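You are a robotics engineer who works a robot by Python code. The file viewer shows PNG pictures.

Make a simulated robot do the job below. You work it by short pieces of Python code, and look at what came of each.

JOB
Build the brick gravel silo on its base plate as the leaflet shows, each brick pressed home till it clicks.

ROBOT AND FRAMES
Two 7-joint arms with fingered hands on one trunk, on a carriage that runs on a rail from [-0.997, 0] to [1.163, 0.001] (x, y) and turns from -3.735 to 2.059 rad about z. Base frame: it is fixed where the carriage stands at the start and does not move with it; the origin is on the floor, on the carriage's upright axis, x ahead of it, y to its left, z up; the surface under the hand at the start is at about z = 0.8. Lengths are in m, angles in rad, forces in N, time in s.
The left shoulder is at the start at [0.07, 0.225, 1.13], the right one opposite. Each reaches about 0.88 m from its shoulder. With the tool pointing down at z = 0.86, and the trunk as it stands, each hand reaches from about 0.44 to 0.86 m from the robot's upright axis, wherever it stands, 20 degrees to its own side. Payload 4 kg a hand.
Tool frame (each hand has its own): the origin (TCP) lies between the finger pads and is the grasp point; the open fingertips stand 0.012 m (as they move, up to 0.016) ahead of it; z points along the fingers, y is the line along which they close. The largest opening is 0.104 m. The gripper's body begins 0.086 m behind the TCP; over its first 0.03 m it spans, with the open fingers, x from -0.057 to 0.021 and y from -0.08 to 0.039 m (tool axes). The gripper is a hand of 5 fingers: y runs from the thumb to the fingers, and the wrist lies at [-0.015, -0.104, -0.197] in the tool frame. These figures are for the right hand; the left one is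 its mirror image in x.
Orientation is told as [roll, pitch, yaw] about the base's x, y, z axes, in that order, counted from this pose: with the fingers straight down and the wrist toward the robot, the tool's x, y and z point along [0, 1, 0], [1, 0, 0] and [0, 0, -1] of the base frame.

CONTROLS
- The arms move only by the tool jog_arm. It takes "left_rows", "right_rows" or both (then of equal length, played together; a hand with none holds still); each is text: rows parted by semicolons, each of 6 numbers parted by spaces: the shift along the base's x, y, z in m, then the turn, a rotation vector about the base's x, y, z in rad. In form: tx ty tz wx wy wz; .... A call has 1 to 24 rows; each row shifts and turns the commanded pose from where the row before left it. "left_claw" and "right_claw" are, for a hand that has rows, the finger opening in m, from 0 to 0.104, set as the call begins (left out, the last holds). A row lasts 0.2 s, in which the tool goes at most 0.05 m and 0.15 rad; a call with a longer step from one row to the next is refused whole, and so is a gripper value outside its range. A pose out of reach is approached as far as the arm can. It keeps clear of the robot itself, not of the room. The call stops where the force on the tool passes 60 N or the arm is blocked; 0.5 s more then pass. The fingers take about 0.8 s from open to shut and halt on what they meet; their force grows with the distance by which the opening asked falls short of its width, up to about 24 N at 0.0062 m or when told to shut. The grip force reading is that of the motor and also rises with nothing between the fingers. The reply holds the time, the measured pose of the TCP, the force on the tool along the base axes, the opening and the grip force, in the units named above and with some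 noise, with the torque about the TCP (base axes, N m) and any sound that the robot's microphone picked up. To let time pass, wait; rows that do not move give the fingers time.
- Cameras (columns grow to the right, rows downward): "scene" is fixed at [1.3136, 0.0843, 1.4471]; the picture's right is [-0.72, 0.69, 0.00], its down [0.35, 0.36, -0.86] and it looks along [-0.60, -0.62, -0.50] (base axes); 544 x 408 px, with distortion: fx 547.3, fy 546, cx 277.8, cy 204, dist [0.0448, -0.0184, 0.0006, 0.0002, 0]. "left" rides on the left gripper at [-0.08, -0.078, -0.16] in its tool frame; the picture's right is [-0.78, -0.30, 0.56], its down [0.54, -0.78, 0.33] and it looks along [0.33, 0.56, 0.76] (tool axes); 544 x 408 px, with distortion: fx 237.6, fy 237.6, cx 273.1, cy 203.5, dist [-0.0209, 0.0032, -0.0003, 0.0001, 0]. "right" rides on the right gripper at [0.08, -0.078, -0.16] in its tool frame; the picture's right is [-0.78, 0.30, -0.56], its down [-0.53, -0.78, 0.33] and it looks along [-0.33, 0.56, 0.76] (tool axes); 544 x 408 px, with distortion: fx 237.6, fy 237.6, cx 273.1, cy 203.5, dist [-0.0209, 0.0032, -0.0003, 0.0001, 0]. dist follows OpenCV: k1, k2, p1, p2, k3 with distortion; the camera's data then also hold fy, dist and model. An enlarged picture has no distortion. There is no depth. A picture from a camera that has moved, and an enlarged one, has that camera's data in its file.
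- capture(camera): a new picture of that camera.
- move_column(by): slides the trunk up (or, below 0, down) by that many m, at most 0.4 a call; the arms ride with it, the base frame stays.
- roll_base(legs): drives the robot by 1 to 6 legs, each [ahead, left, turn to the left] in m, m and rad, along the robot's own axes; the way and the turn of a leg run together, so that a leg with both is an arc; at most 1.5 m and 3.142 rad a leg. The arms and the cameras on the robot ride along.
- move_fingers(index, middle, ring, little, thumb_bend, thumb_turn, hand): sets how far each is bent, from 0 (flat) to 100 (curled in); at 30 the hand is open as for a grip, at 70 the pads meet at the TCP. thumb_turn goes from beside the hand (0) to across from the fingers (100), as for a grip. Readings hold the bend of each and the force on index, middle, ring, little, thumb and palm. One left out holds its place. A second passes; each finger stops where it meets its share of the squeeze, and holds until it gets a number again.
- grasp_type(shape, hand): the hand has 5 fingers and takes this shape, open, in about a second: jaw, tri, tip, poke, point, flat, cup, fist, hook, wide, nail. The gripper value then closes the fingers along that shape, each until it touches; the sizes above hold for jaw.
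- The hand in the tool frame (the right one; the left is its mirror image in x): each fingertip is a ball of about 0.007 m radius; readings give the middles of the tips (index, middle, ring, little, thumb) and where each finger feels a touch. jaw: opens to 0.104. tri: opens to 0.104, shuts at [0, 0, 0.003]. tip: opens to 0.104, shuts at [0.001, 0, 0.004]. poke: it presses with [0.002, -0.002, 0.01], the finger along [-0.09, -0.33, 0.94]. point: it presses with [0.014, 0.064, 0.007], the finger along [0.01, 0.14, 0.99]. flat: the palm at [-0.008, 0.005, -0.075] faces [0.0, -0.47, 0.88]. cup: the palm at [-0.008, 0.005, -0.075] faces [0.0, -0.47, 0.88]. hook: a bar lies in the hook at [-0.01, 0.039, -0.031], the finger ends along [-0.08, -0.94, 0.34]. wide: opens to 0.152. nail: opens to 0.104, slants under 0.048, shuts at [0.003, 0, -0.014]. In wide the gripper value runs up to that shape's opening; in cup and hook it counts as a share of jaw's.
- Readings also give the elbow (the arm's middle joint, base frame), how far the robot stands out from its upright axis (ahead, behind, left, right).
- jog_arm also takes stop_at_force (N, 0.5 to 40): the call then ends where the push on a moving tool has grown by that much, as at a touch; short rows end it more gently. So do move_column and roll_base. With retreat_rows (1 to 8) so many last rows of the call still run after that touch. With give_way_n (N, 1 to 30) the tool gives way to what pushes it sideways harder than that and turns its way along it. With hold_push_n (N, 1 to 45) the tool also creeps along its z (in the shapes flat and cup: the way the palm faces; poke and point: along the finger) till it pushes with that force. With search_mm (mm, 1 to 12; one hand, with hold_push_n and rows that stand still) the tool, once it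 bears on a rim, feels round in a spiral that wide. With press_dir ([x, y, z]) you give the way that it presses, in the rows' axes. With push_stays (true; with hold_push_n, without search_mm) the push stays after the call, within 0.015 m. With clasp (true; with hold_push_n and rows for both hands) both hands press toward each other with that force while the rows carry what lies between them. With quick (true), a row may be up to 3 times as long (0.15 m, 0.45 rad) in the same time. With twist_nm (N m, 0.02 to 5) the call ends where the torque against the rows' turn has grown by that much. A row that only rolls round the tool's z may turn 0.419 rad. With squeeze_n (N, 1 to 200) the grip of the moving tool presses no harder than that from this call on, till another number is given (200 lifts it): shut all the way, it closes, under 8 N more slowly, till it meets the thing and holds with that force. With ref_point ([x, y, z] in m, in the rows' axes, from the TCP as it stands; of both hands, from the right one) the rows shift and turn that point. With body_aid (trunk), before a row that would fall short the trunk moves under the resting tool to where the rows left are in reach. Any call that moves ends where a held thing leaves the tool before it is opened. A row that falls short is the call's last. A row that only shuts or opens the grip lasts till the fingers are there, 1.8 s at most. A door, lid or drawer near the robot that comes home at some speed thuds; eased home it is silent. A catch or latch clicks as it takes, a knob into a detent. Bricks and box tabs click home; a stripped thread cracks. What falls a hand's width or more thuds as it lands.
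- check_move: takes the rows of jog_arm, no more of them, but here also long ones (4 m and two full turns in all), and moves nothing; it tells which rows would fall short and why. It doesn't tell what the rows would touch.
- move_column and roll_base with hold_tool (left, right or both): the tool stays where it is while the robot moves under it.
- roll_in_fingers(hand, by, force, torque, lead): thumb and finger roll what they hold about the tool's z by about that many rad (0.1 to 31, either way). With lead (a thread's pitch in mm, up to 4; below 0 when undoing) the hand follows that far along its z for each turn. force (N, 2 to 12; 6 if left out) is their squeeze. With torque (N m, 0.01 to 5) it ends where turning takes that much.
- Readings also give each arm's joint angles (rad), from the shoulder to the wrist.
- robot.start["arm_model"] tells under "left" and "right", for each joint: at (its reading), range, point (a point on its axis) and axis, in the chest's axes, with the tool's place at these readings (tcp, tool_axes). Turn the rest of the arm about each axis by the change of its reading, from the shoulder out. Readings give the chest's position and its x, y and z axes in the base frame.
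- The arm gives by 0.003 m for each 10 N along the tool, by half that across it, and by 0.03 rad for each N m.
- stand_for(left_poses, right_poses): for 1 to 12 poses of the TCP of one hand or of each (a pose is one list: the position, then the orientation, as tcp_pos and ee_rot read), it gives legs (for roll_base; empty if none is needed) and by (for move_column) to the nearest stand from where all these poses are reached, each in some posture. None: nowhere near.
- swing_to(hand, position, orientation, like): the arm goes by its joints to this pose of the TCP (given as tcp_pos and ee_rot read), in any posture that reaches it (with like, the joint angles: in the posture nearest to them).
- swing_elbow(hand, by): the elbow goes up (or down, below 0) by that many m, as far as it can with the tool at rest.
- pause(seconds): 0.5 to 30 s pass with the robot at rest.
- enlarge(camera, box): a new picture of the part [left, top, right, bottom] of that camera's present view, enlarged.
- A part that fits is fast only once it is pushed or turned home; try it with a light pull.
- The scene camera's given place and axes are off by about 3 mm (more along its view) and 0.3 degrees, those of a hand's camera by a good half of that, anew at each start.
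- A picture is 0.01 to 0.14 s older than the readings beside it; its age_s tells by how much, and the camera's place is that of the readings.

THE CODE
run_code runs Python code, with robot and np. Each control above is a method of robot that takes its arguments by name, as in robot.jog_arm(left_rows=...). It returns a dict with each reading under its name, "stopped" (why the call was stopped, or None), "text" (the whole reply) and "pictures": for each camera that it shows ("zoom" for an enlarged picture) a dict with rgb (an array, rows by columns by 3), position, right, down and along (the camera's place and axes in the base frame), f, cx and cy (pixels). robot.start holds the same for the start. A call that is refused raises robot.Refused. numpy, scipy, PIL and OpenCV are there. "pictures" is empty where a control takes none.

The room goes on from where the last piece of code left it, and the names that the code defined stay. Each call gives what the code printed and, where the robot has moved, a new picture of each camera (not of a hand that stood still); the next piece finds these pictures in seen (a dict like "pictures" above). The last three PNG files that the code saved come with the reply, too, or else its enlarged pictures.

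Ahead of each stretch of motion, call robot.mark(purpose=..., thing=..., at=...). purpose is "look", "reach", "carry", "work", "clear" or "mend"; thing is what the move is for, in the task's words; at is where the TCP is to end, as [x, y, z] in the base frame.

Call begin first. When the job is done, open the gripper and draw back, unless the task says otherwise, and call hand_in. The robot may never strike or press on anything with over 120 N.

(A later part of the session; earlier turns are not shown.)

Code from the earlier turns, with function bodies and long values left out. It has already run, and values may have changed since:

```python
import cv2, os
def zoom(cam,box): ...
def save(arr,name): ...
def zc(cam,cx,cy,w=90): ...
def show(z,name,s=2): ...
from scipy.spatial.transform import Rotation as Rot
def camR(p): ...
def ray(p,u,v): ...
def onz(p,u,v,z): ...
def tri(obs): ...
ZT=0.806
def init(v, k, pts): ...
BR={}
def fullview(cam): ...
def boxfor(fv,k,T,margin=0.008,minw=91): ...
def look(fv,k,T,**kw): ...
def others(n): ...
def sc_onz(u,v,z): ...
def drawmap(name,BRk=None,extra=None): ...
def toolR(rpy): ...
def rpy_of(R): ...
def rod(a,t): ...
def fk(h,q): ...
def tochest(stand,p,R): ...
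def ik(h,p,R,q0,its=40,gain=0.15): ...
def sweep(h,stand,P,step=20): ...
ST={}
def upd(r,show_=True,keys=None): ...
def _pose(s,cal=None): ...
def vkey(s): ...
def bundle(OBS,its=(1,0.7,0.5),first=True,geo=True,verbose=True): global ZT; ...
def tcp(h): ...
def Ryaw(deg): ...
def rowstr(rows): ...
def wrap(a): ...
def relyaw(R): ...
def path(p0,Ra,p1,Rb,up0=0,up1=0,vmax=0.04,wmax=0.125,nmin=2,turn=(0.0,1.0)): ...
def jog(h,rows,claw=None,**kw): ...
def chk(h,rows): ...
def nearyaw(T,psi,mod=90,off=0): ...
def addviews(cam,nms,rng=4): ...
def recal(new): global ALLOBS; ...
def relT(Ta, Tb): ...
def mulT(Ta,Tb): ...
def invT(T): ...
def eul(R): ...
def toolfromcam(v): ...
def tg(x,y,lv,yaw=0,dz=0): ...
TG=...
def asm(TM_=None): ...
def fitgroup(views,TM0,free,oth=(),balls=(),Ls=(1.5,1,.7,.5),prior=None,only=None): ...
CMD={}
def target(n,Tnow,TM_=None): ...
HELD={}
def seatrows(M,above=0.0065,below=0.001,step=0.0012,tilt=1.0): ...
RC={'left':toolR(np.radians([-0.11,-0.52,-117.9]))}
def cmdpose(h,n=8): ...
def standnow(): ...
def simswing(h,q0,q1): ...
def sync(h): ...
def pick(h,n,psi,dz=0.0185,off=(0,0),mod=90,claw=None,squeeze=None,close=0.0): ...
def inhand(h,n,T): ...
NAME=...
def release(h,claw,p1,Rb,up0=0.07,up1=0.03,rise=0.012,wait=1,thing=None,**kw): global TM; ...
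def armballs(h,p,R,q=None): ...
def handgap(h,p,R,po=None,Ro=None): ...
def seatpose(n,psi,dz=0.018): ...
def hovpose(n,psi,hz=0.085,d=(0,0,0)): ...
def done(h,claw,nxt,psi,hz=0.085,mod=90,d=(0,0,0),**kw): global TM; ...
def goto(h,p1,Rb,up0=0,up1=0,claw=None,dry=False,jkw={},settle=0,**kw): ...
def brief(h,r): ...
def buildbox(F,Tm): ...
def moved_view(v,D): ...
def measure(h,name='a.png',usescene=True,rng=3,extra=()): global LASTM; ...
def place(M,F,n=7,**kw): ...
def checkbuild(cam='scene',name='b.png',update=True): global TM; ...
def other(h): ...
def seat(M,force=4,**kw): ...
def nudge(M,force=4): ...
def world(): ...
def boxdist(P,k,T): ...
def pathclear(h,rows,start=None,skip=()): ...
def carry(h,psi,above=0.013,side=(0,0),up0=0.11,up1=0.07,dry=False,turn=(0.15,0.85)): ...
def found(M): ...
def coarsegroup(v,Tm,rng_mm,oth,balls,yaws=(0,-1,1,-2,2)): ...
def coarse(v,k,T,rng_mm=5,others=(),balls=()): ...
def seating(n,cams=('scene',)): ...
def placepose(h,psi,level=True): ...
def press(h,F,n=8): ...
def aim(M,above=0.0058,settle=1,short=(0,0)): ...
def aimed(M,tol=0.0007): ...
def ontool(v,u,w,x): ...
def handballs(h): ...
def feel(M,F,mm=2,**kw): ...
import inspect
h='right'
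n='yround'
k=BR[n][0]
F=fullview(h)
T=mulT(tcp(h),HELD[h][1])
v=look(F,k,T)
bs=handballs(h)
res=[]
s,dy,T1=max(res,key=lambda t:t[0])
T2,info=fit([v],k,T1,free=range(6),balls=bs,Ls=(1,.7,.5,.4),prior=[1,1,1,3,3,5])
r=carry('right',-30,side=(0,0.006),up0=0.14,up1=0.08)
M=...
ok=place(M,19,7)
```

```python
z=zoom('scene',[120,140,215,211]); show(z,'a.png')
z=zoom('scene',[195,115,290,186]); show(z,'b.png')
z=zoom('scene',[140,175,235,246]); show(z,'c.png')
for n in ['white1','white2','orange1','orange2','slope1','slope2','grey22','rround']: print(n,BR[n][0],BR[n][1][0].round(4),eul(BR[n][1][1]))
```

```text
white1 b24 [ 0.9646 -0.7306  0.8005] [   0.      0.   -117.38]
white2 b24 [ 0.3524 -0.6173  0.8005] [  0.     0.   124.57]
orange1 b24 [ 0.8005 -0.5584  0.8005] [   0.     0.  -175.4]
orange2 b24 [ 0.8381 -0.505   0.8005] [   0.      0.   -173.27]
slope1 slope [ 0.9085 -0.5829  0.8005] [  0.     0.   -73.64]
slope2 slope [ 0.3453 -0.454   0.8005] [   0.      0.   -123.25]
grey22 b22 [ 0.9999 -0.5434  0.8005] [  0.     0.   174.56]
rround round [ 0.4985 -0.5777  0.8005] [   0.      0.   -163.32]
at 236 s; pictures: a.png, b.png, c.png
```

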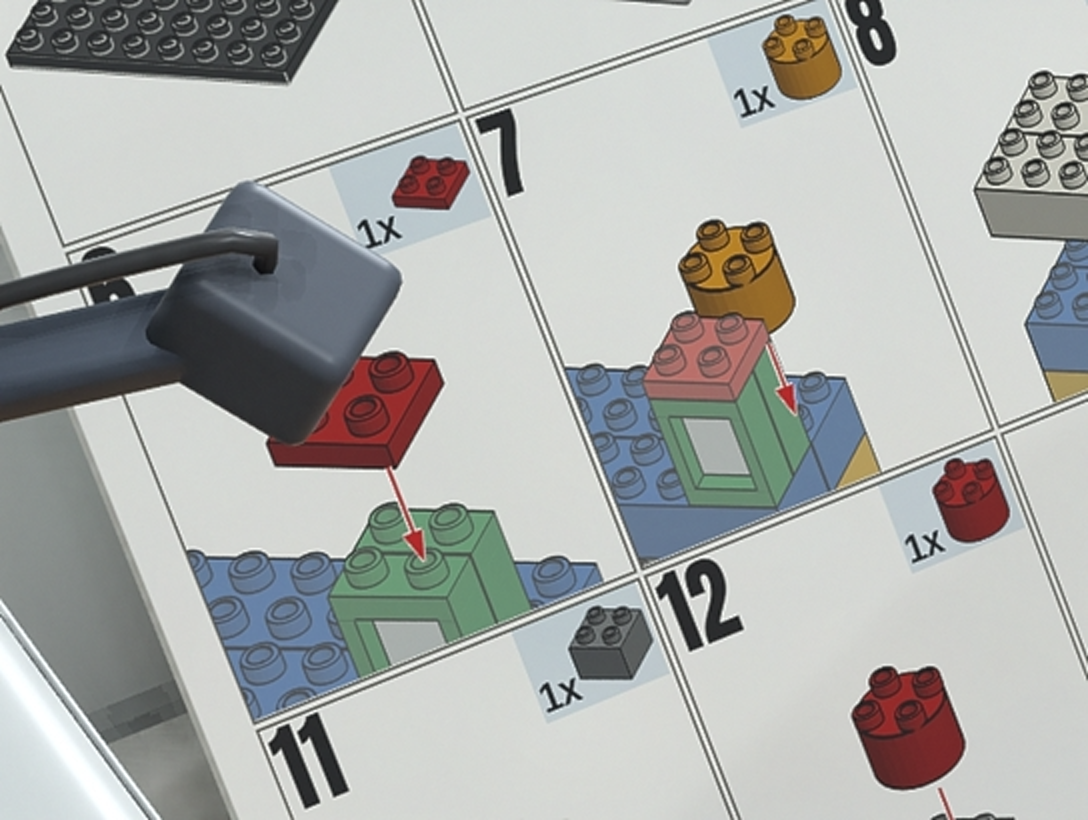

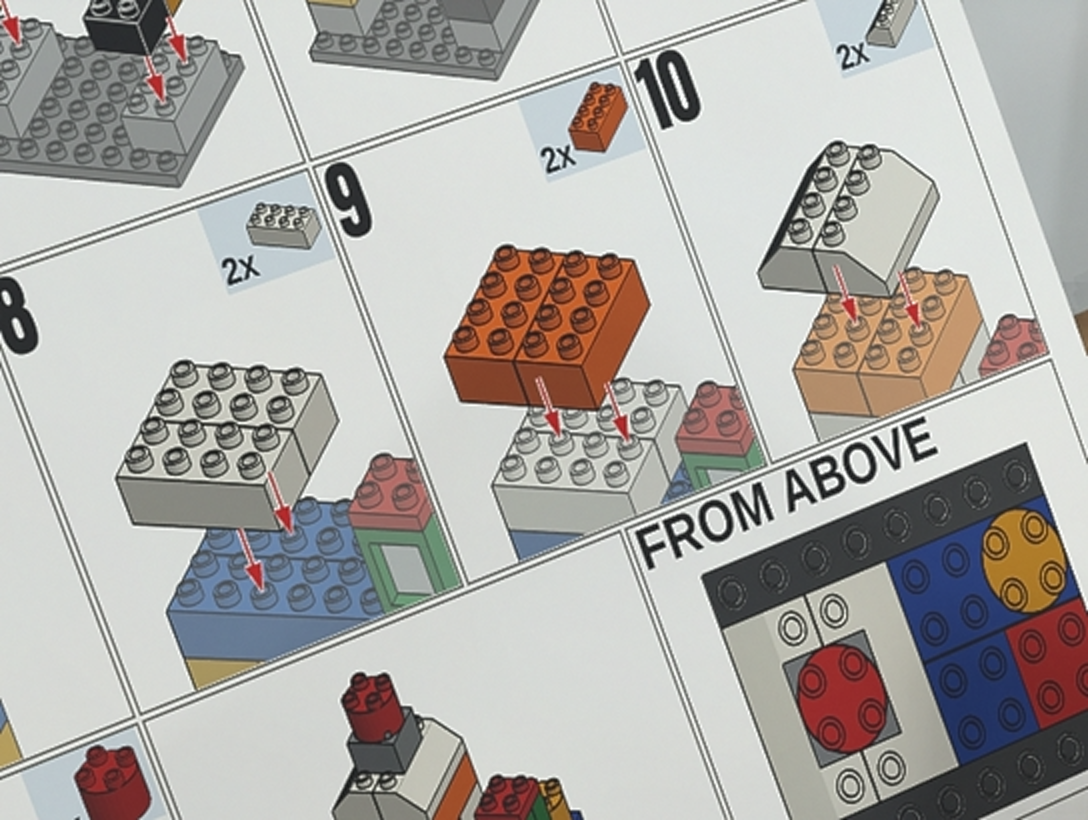

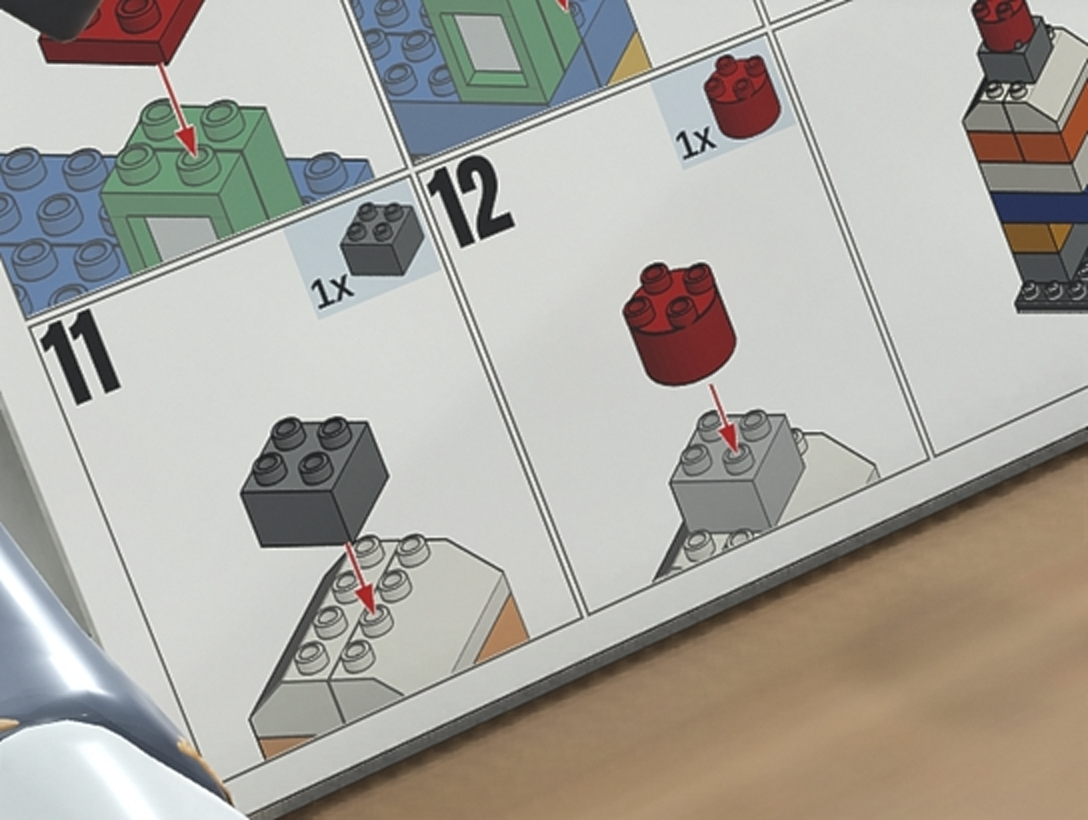

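```python
TG['white1'],TG['white2']=TG['white2'],TG['white1']
r=done('right',0.048,'white2',-55,up0=0.09,up1=0.03)
checkbuild('scene')
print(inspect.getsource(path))
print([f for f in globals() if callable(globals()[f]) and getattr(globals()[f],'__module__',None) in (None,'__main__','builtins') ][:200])
```

```text
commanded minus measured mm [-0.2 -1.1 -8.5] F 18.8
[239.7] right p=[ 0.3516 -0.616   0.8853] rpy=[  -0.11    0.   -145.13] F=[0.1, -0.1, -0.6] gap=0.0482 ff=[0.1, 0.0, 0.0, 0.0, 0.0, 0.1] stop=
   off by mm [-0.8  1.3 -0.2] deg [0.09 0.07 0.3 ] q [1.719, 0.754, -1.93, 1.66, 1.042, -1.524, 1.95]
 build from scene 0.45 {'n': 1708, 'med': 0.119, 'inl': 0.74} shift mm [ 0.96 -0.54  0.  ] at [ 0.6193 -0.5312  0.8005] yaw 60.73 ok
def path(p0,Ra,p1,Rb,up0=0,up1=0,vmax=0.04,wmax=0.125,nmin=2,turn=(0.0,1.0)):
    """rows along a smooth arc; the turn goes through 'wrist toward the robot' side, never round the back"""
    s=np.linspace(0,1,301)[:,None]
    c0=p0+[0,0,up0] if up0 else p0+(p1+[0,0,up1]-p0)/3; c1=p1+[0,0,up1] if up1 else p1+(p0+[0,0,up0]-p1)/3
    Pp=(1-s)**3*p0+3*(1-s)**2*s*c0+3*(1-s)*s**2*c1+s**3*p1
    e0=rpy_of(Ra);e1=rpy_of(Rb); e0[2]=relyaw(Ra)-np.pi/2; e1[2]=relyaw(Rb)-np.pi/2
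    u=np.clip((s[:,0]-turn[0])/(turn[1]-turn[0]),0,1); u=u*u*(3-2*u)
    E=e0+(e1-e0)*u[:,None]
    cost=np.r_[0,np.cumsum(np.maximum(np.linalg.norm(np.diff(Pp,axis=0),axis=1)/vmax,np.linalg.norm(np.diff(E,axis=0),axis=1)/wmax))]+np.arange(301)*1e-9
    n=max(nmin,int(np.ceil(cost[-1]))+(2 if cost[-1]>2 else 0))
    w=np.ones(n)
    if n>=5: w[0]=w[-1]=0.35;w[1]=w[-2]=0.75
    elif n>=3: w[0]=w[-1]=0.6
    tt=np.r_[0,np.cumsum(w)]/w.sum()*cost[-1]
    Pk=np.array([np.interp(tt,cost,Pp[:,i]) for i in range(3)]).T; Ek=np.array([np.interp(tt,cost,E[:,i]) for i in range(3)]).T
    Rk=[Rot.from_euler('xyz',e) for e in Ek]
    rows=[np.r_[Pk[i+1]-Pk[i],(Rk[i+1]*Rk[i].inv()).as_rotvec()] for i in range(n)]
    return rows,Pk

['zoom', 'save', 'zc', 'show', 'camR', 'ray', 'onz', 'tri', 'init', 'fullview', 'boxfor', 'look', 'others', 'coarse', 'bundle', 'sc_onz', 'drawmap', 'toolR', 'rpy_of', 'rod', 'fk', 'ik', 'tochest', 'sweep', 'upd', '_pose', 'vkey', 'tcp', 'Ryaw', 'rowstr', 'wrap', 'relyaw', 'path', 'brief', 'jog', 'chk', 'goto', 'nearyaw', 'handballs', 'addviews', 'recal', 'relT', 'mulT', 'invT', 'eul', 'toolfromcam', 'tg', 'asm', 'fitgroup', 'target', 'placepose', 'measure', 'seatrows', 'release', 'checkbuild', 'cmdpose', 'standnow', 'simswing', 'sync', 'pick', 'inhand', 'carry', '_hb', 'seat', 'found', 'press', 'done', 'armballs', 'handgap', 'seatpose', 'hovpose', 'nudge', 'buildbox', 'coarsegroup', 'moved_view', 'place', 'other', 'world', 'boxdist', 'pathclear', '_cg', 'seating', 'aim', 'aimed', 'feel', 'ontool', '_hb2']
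at 240 s; pictures: scene, right, b.png
```

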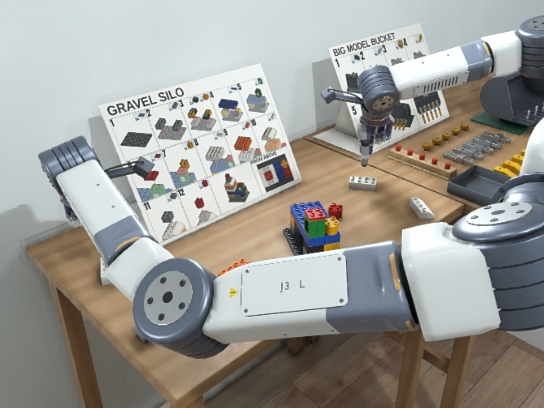

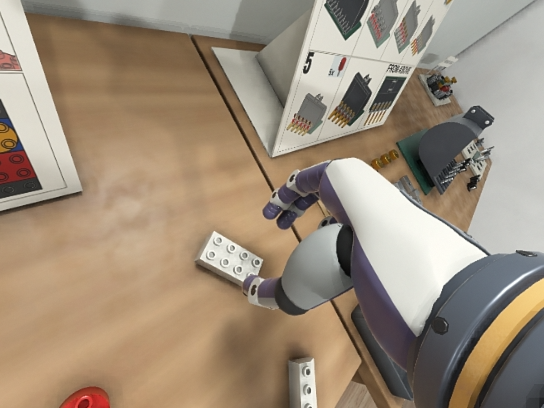

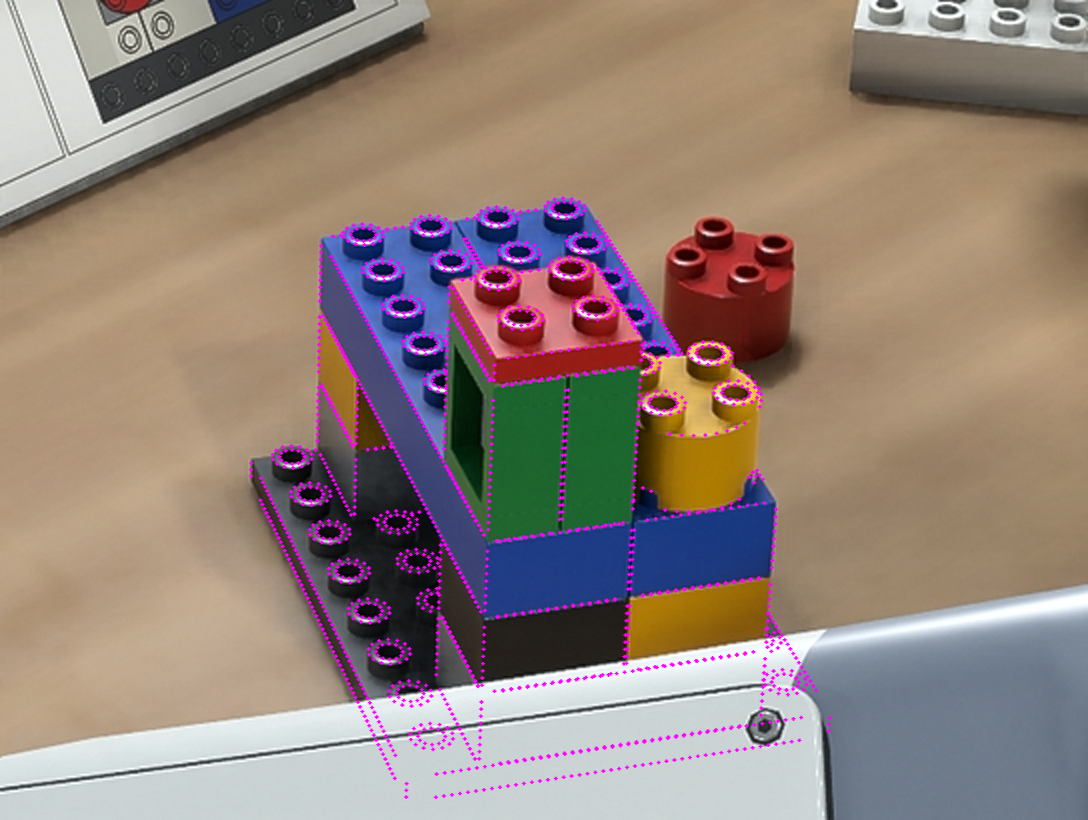

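```python
ok=pick('right','white2',-55,squeeze=200)
if ok:
    carry('right',60,up0=0.14,up1=0.08,dry=True)
    p,Rb=placepose('right',60); print(p,handgap('right',p,Rb))
```

```text
[241.2] right p=[ 0.3522 -0.6183  0.8182] rpy=[  -0.17   -0.17 -145.7 ] F=[-0.8, 0.6, -0.8] gap=0.0482 ff=[0.1, 0.0, 0.0, 0.0, 0.0, 0.0] stop=
   off by mm [-0.2 -1.  -0.8] deg [ 0.04  0.24 -0.27]
[243.0] right p=[ 0.3525 -0.6182  0.8185] rpy=[  -0.06   -0.17 -145.7 ] F=[-0.4, 0.2, -0.2] gap=0.0221 ff=[12.3, 11.2, 0.0, 0.0, 23.6, 0.0] stop=
   tips [[0.009, 0.0191, 0.0039], [-0.0102, 0.0188, 0.0041], [-0.0254, -0.0068, -0.0619], [-0.0365, -0.0078, -0.0673], [-0.0005, -0.0227, 0.0024]] touch [[0.0088, 0.0135, 0.0042], [-0.0099, 0.0138, 0.0045], None, None, [-0.0002, -0.0174, 0.0028]]
   in hand 0.58 {'n': [239], 'med': [0.031], 'inl': [0.94]} [-2.3 -1.8 17.5] moved [0.2 2.  0.5] [ -0.74  -0.66 123.22] was 124.57
   clearance slope2:90 slope2:90 rround:94 rround:87 rround:85 rround:84 rround:85 rround:87 blue2:84 blue2:78 blue2:72 blue2:68 blue2:64 blue2:60 blue2:58 blue2:57 blue2:56 blue2:54 blue1:51 blue1:42 blue1:22 blue1:9
   not carried
[ 0.61845836 -0.56627181  0.88256271] 0.251
at 243 s; pictures: scene, right, c.png
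```

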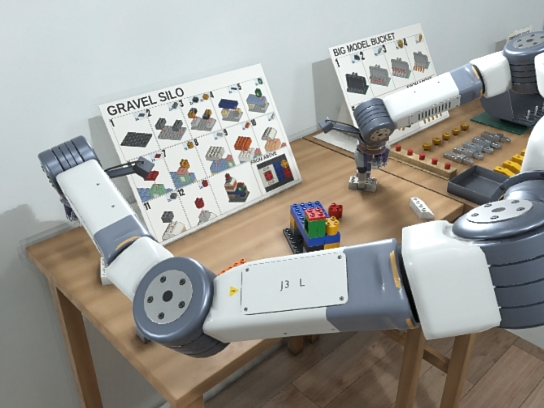

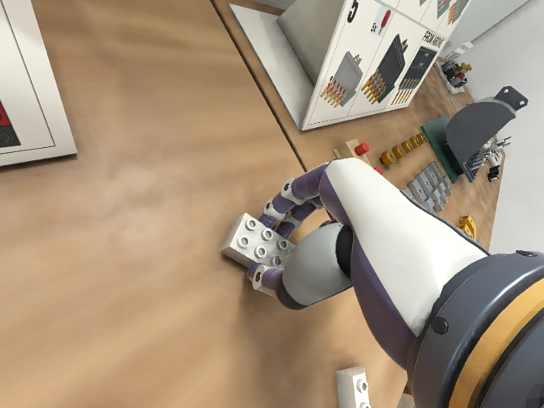

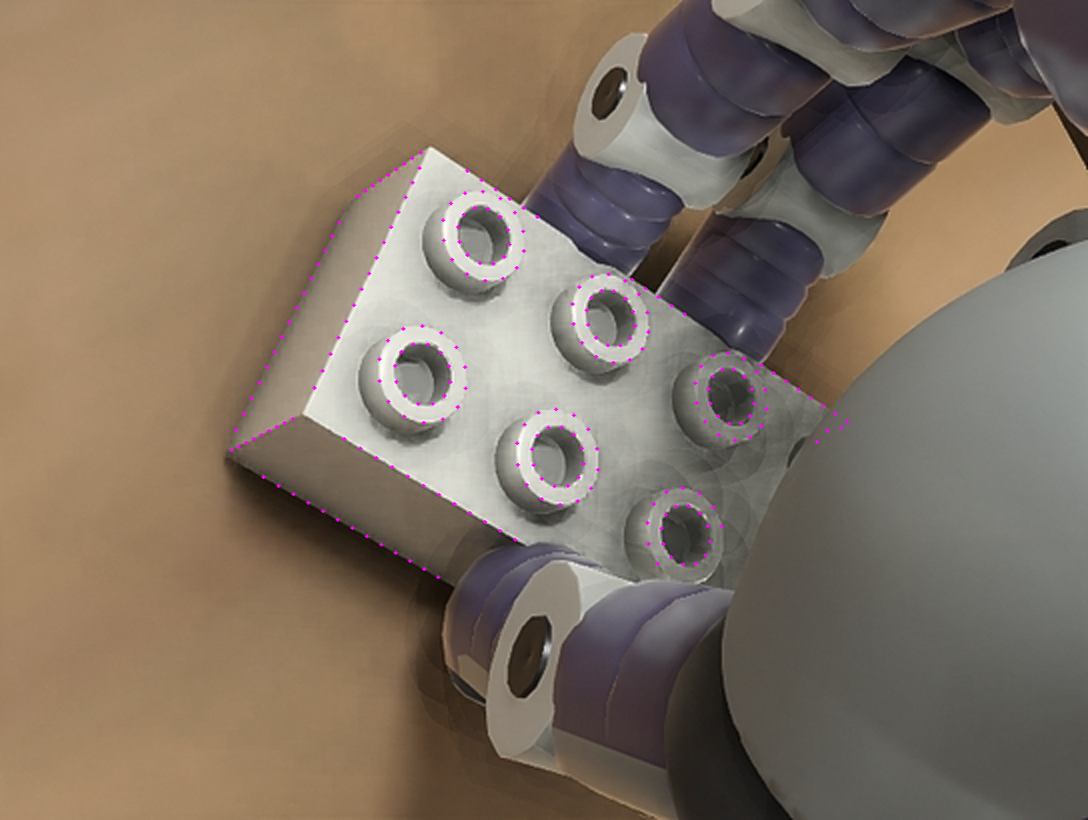

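```python
r=carry('right',60,up0=0.13,up1=0.07)
if r is not None: M=measure('right',extra=['left'],rng=4)
```

```text
clearance slope2:90 slope2:90 rround:89 rround:82 rround:79 rround:78 rround:79 rround:81 blue2:77 blue2:70 blue2:64 blue2:59 blue2:54 blue2:51 blue2:50 blue2:50 blue2:48 blue2:46 blue1:40 blue1:22 blue1:9
[247.7] right p=[ 0.6189 -0.5659  0.8949] rpy=[  0.57  -1.15 -28.36] F=[-0.1, 0.4, -0.3] gap=0.0208 ff=[12.5, 11.1, 0.0, 0.0, 23.5, 0.1] stop=
   off by mm [ 0.4  0.4 -0.7] deg [-0.12 -0.19 -0.16]
   q [1.641, 0.602, -1.78, 1.688, 1.609, -0.728, 0.019] elbow [0.2473, -0.3626, 1.1465]
 brick 0.69 {'n': [232], 'med': [0.029], 'inl': [0.97]} in hand [-3.4 -2.4 17.1] | build 0.6 {'n': 2490, 'med': 0.102, 'inl': 0.79} [-1.5 -0.9 -0.1] [ 0.01  0.02 60.8 ]
 hand to seat mm [  0.63  -0.12 -13.3 ] deg [0.89 0.12 0.04] (along u,v [ 0.21 -0.61] )
 scene 0.51 {'n': 2396, 'med': 0.1, 'inl': 0.8} 0.66 {'n': [279], 'med': [0.052], 'inl': [0.96]} differs mm [ 0.36 -0.2  -0.21] used
 both to seat mm [  0.56   0.18 -12.99] deg [ 1.   -0.04  0.01] (along u,v [ 0.43 -0.41] )
left failed 'NoneType' object is not iterable
at 248 s; pictures: scene, right, b.png, a.png
```

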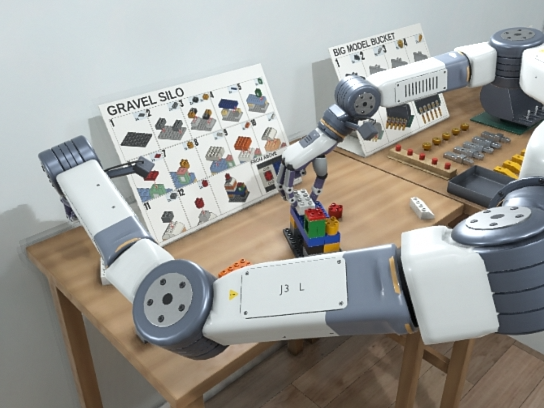

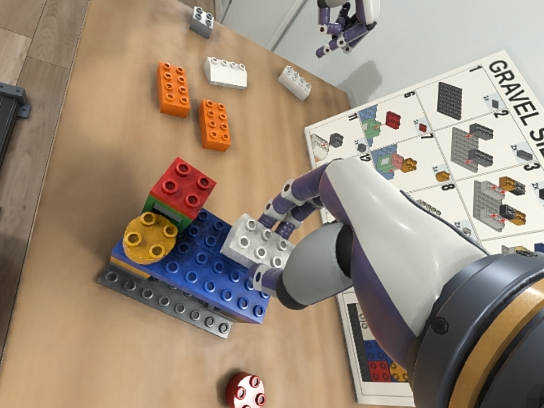

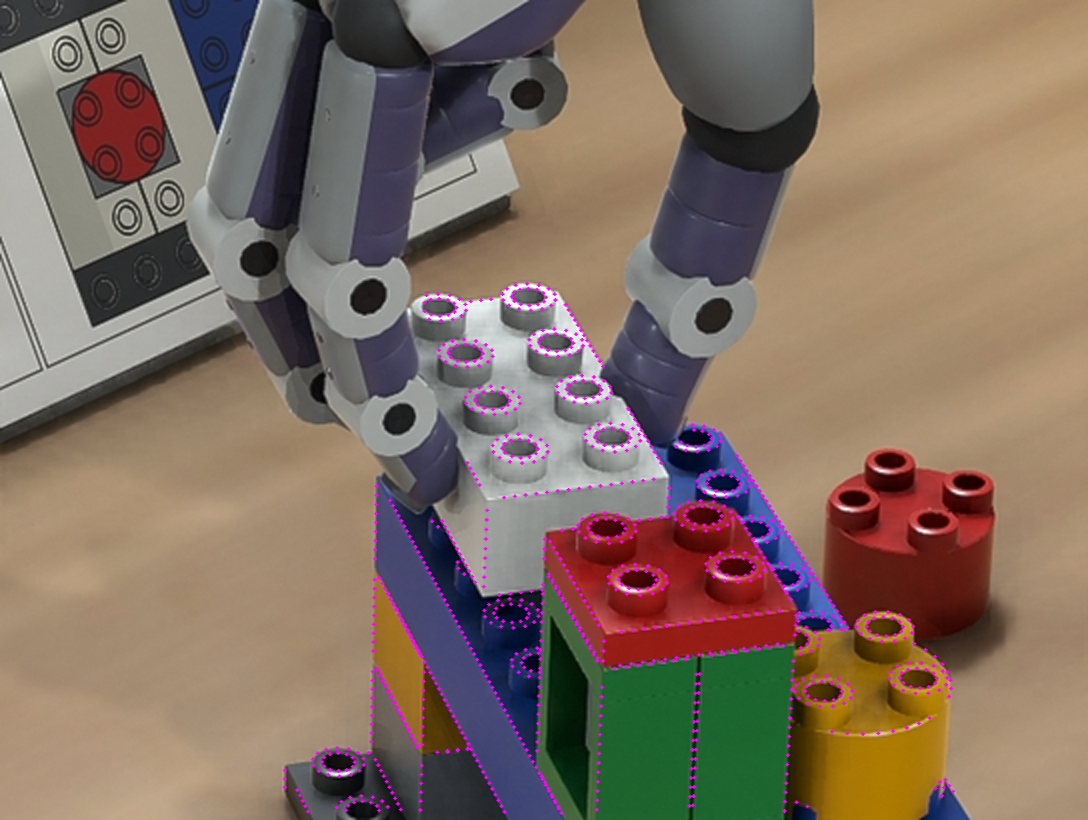

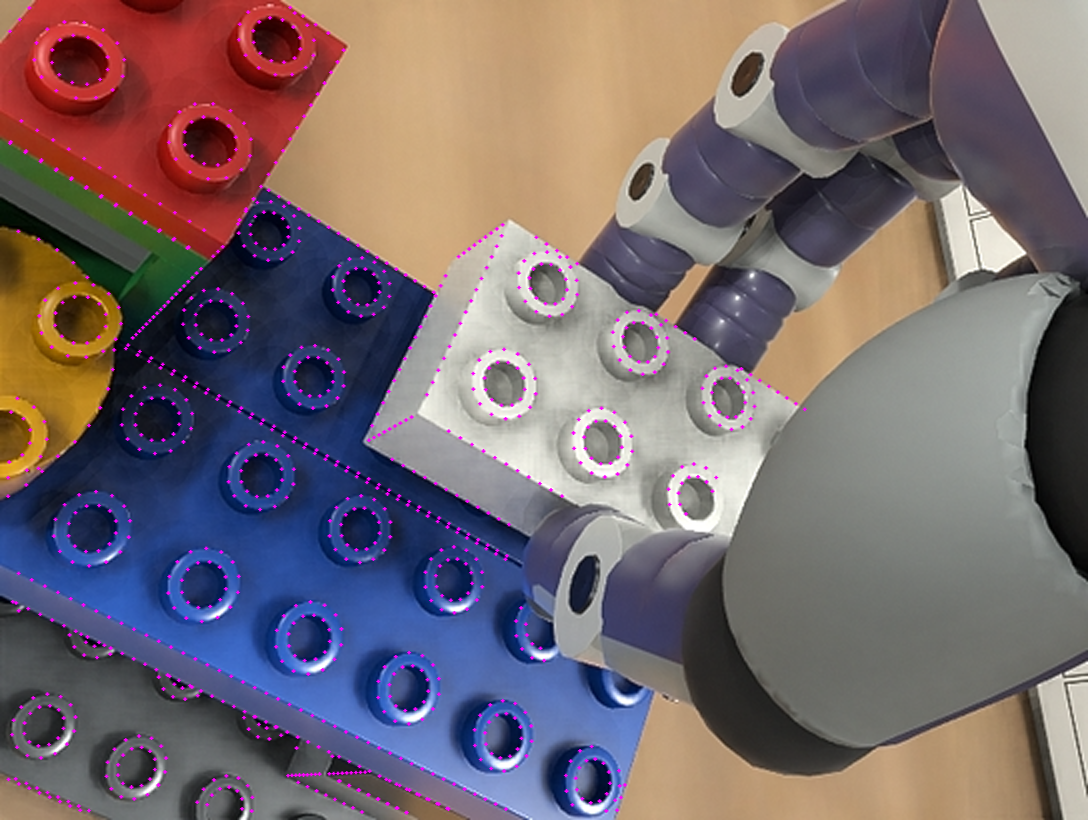

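```python
ok=place(M,26,8); print(ok)
```

```text
[250.1] right p=[ 0.6187 -0.5671  0.8853] rpy=[  1.32  -0.63 -28.53] F=[0.1, -0.3, 0.5] gap=0.0209 ff=[12.7, 11.4, 0.1, 0.0, 23.8, 0.0] stop=stopped in row 9 (right hand): the force on the tool changed by as much as was asked; the 
 brick 0.71 {'n': [247], 'med': [0.032], 'inl': [0.94]} in hand [-1.3 -1.  16.3] | build 0.59 {'n': 2443, 'med': 0.105, 'inl': 0.78} [-0.1 -0.5  0.9] [-0.04 -0.06 60.96]
 hand to seat mm [ 0.1  -0.01 -3.62] deg [ 0.15  0.43 -0.03] (along u,v [ 0.04 -0.09] )
 scene 0.5 {'n': 2463, 'med': 0.102, 'inl': 0.78} 0.66 {'n': [262], 'med': [0.057], 'inl': [0.92]} differs mm [ 0.25 -0.02 -0.28] used
 both to seat mm [ 0.1   0.18 -3.31] deg [ 0.19  0.21 -0.01] (along u,v [0.2 0. ] )
left failed 'NoneType' object is not iterable
[251.9] right p=[ 0.6195 -0.5681  0.8805] rpy=[  1.2   -1.32 -28.65] F=[-2.5, 0.8, 25.2] gap=0.0228 ff=[13.6, 11.8, 0.0, 0.0, 30.8, 0.0] stop=
   heard None tips [[0.0091, 0.0169, 0.0036], [-0.0087, 0.0168, 0.0028], [-0.0254, -0.0038, -0.0648], [-0.0376, -0.0048, -0.0699], [-0.0007, -0.0231, 0.0031]] M [0.12, 0.15, -0.05]
 brick 0.64 {'n': [241], 'med': [0.027], 'inl': [0.95]} in hand [-1.7 -2.8 16. ] | build 0.56 {'n': 2415, 'med': 0.101, 'inl': 0.78} [-0.9 -1.1 -0.5] [ 0.06 -0.1  60.94]
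 hand to seat mm [ 0.12 -0.02 -0.52] deg [ 0.57  0.81 -0.02] (along u,v [ 0.04 -0.12] )
 scene 0.52 {'n': 2540, 'med': 0.111, 'inl': 0.77} 0.65 {'n': [260], 'med': [0.066], 'inl': [0.95]} differs mm [ 0.33 -0.08 -0.3 ] used
 both to seat mm [ 0.07  0.24 -0.11] deg [ 0.58  0.61 -0.03] (along u,v [0.24 0.05] )
left failed 'NoneType' object is not iterable
False
at 252 s; pictures: scene, right, b.png, a.png
```

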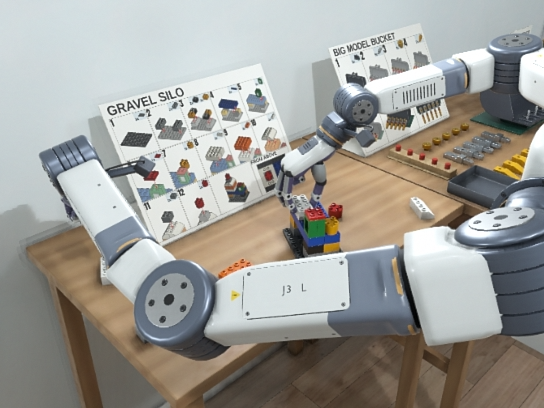

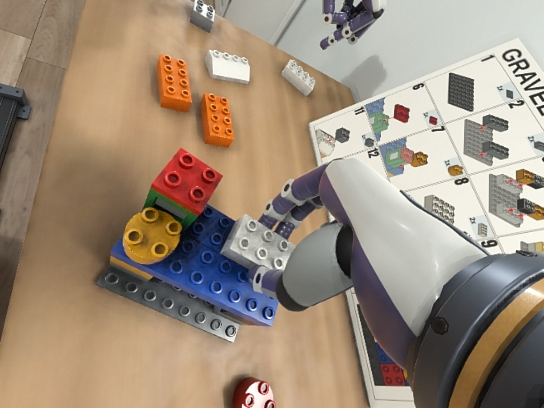

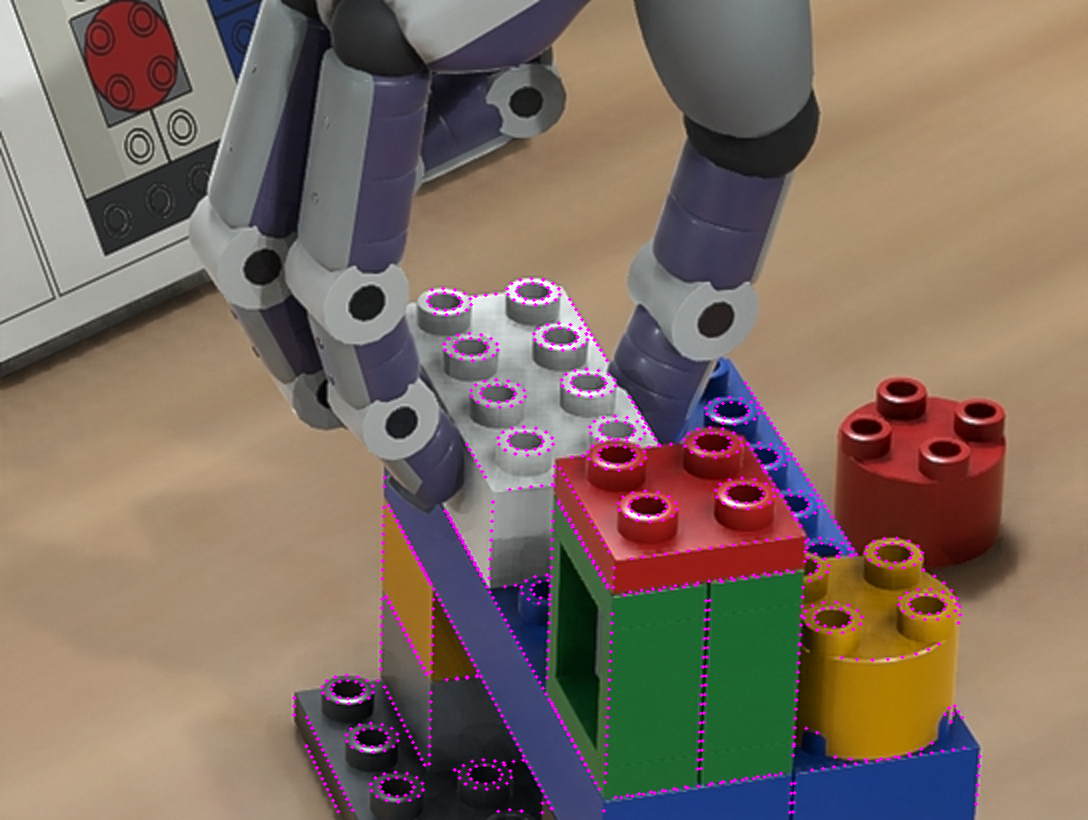

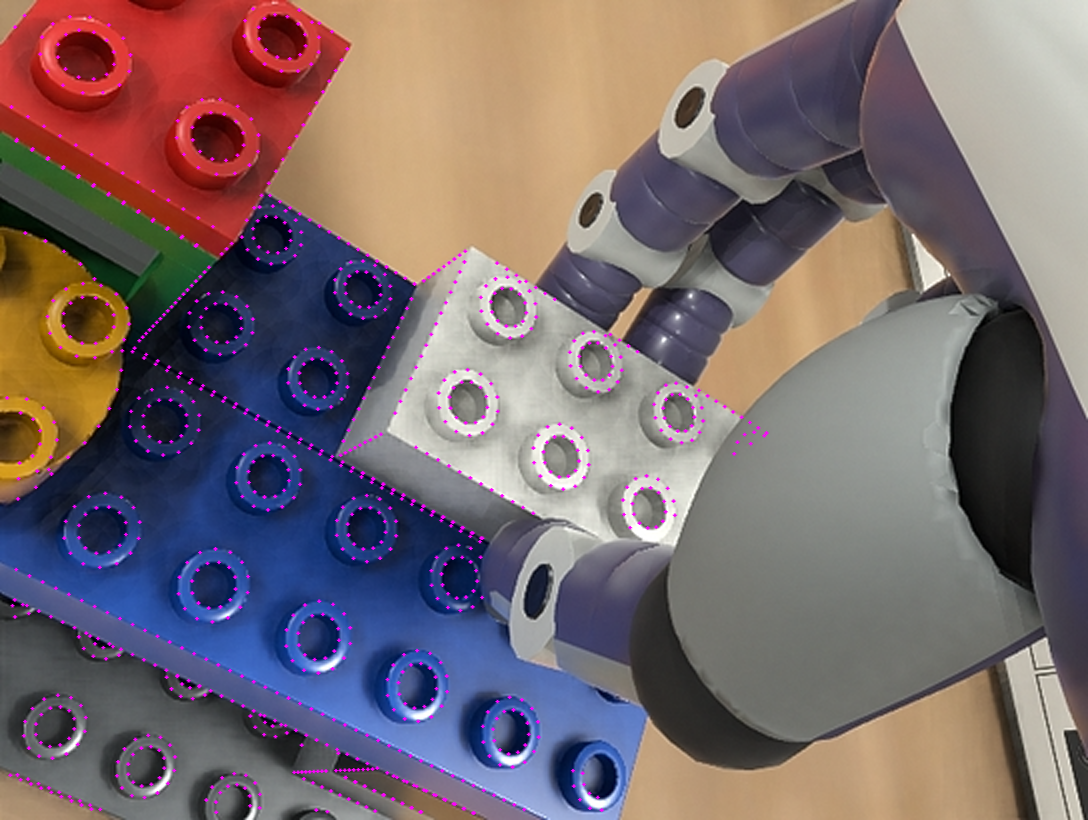

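```python
def tippress(h,F=30,deg=1.5,n=6,ax=None):
    M=LASTM; w=M['w']*[1,1,0] if ax is None else np.array(ax,float); w=w/np.linalg.norm(w)*np.radians(deg)
    robot.mark(purpose='work',thing=NAME[HELD[h][0]],at=tcp(h)[0].round(3).tolist())
    rows=[np.r_[0,0,0,w/3]]*3+[np.zeros(6)]*(n-3)
    r=jog(h,rows,hold_push_n=F,press_dir=[0,0,-1]); RC[h]=Rot.from_rotvec(w).as_matrix()@RC[h]
    print('   heard',r.get('heard'),'tips',ST[h+'_fingertips'],'M',ST[h+'_moment'])
    measure(h,extra=[other(h)]); return r.get('heard')
tippress('right',30,1.5,6)
```

```text
[253.2] right p=[ 0.6193 -0.5677  0.8792] rpy=[  1.32   0.11 -28.59] F=[-3.6, 0.8, 30.3] gap=0.0237 ff=[13.3, 11.7, 0.0, 0.0, 34.0, 0.1] stop= heard: click
   heard click tips [[0.0088, 0.0162, 0.0039], [-0.0086, 0.0157, 0.0017], [-0.0254, -0.0038, -0.0648], [-0.0376, -0.0048, -0.0699], [-0.0005, -0.0242, 0.0028]] M [0.16, 0.22, -0.04]
 brick 0.49 {'n': [245], 'med': [0.029], 'inl': [0.92]} in hand [-0.5 -1.3 12.7] | build 0.56 {'n': 2439, 'med': 0.107, 'inl': 0.77} [ 0.4 -0.2  1.8] [ 0.02 -0.09 61.06]
 hand to seat mm [ 0.14 -0.   -0.23] deg [0.14 0.04 0.  ] (along u,v [ 0.06 -0.12] )
 scene 0.52 {'n': 2528, 'med': 0.106, 'inl': 0.78} 0.66 {'n': [255], 'med': [0.058], 'inl': [0.94]} differs mm [ 0.26 -0.03 -0.27] used
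 both to seat mm [0.1  0.2  0.12] deg [ 0.15 -0.1  -0.03] (along u,v [0.22 0.01] )
left failed 'NoneType' object is not iterable
at 253 s; pictures: scene, b.png, a.png
```

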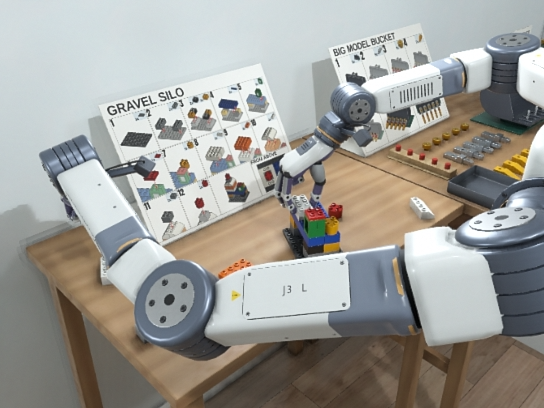

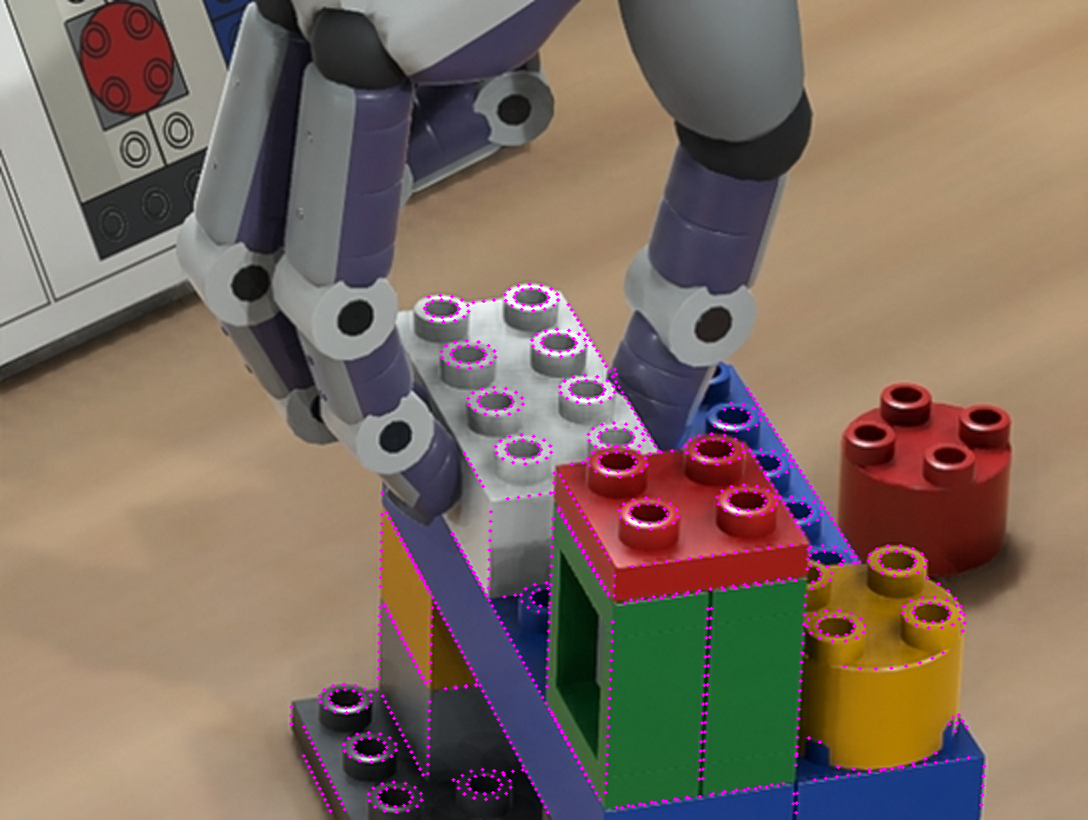

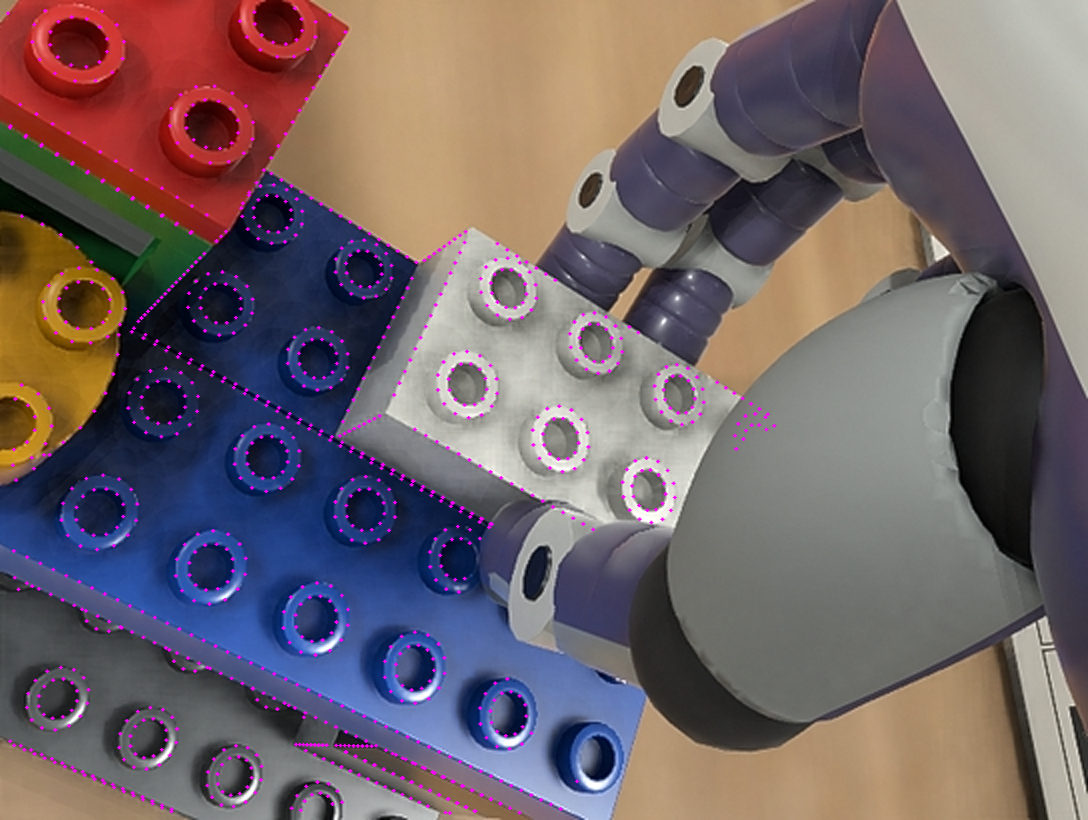

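```python
r=done('right',0.048,'slope2',-33,mod=180,up0=0.10,up1=0.03)
checkbuild('scene')
p,Rb=seatpose('white1',-30); print('gap',handgap('left',p,Rb))
# refresh white1 from the hovering left camera
k,T=BR['white1']; F=fullview('left'); v=look(F,k,T); bs=handballs('left')
T1,s=coarse(v,k,T,4,(),bs); print(s,(T1[0]-T[0])*1e3)
print(ST['left_shape'],ST['left_tcp_pos'],ST['left_ee_rot'])
```

```text
commanded minus measured mm [ -0.7   0.9 -18.3] F 30.3
[257.9] right p=[ 0.3458 -0.4546  0.8863] rpy=[   0.17   -0.06 -123.59] F=[-0.1, -0.3, -0.2] gap=0.0479 ff=[0.1, 0.0, 0.0, 0.1, 0.0, 0.0] stop=
   off by mm [ 0.5 -0.6  0.8] deg [-0.14 -0.11 -0.34] q [1.693, 1.201, -1.899, 2.351, 0.815, -1.532, 1.829]
 build from scene 0.48 {'n': 1845, 'med': 0.108, 'inl': 0.75} shift mm [-1.51  0.15  0.  ] at [ 0.6182 -0.5312  0.8005] yaw 61.12 ok
gap 0.048
0.8337633365268697 [-1.12006309 -0.82669528  0.64355744]
poke [0.9667, -0.7289, 0.8864] [-0.004, 0.0, -2.053]
at 258 s; pictures: scene, right, b.png
```

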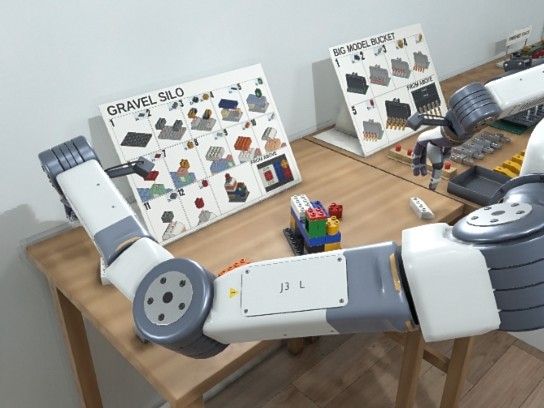

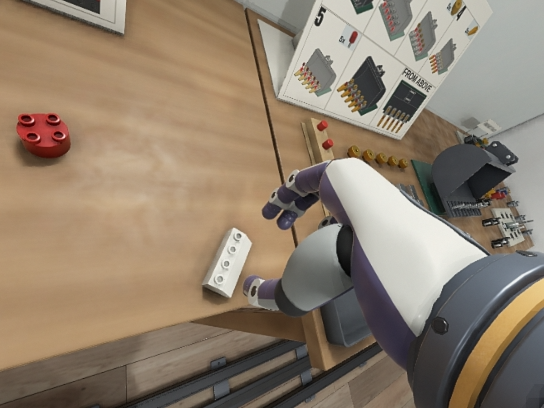

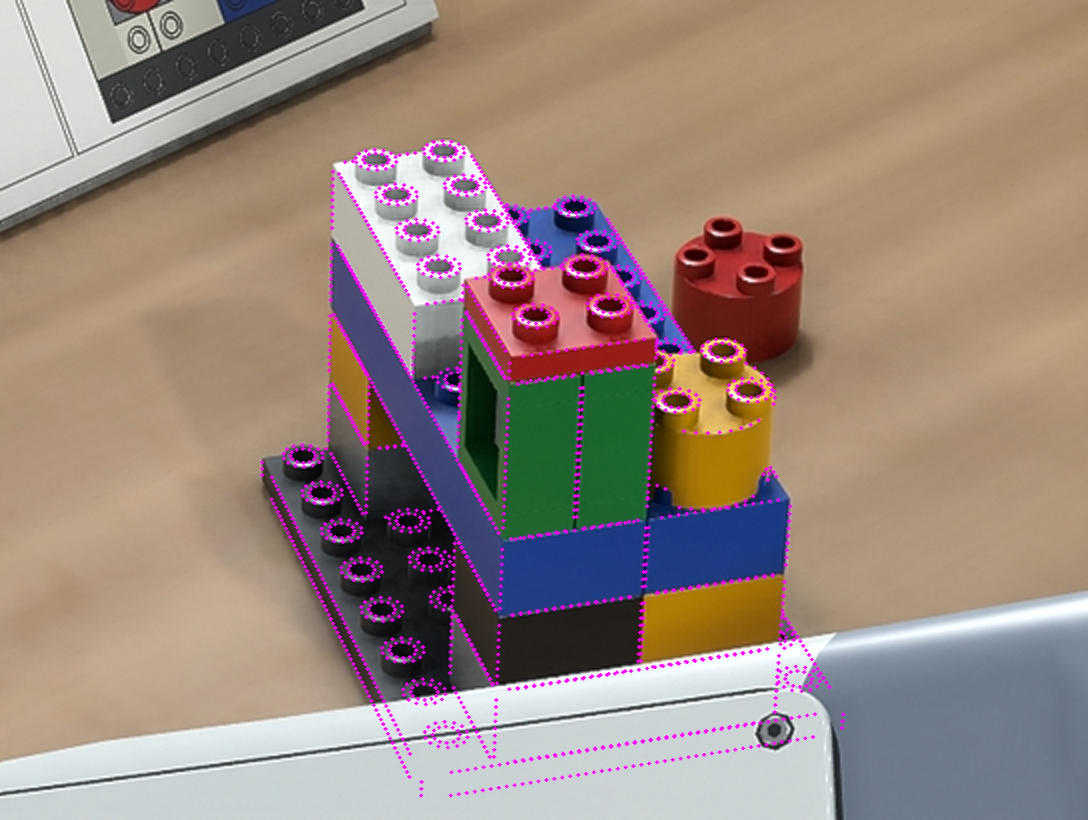

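```python
k,T=BR['white1']
robot.mark(purpose='reach',thing=NAME['white1'],at=(T[0]+[0,0,0.0185]).round(3).tolist())
r=upd(robot.grasp_type(shape='tri',hand='left')); print(ST['left_fingertips'],ST['left_finger_gap'])
CMD['left']=None
ok=pick('left','white1',-27,mod=180,claw=0.080,squeeze=200)
if ok: carry('left',-30,side=(0,0.005),up0=0.16,up1=0.11,dry=True)
```

```text
[[-0.006, 0.0517, 0.005], [0.0088, 0.0519, 0.0041], [0.0257, -0.0077, -0.0544], [0.0362, -0.0083, -0.0612], [-0.0004, -0.0557, 0.0017]] 0.093
[260.3] left p=[ 0.9644 -0.7295  0.819 ] rpy=[  -0.23    0.   -117.63] F=[0.5, -0.1, -0.6] gap=0.0786 ff=[0.1, 0.1, 0.1, 0.0, 0.1, 0.1] stop=
   off by mm [-0.2  1.1  0. ] deg [ 0.11  0.2  -0.25]
[261.9] left p=[ 0.9643 -0.7295  0.8192] rpy=[  -0.23    0.   -117.63] F=[-1.0, 0.5, 0.3] gap=0.0543 ff=[11.2, 11.6, 0.1, 0.1, 22.8, 0.0] stop=
   tips [[-0.0095, 0.0369, 0.0033], [0.009, 0.0352, 0.0038], [0.0252, -0.0063, -0.06], [0.0357, -0.0075, -0.0666], [0.0003, -0.0355, 0.0028]] touch [[-0.009, 0.0311, 0.0041], [0.0094, 0.0308, 0.0039], None, None, [0.0002, -0.0306, 0.0029]]
   in hand 0.73 {'n': [305], 'med': [0.053], 'inl': [0.95]} [-0.7  1.1 17.8] moved [-1.5  0.5  1. ] [   0.62    0.09 -116.79] was -117.38
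   clearance hand-slope1:89 slope1:87 slope1:84 slope1:84 slope1:90 slope1:103 slope1:117 orange1:120 redplate:107 redplate:73 redplate:45 hand-redplate:32 hand-redplate:22 white2:5 white2:5
   not carried
at 262 s; pictures: scene, left, c.png
```

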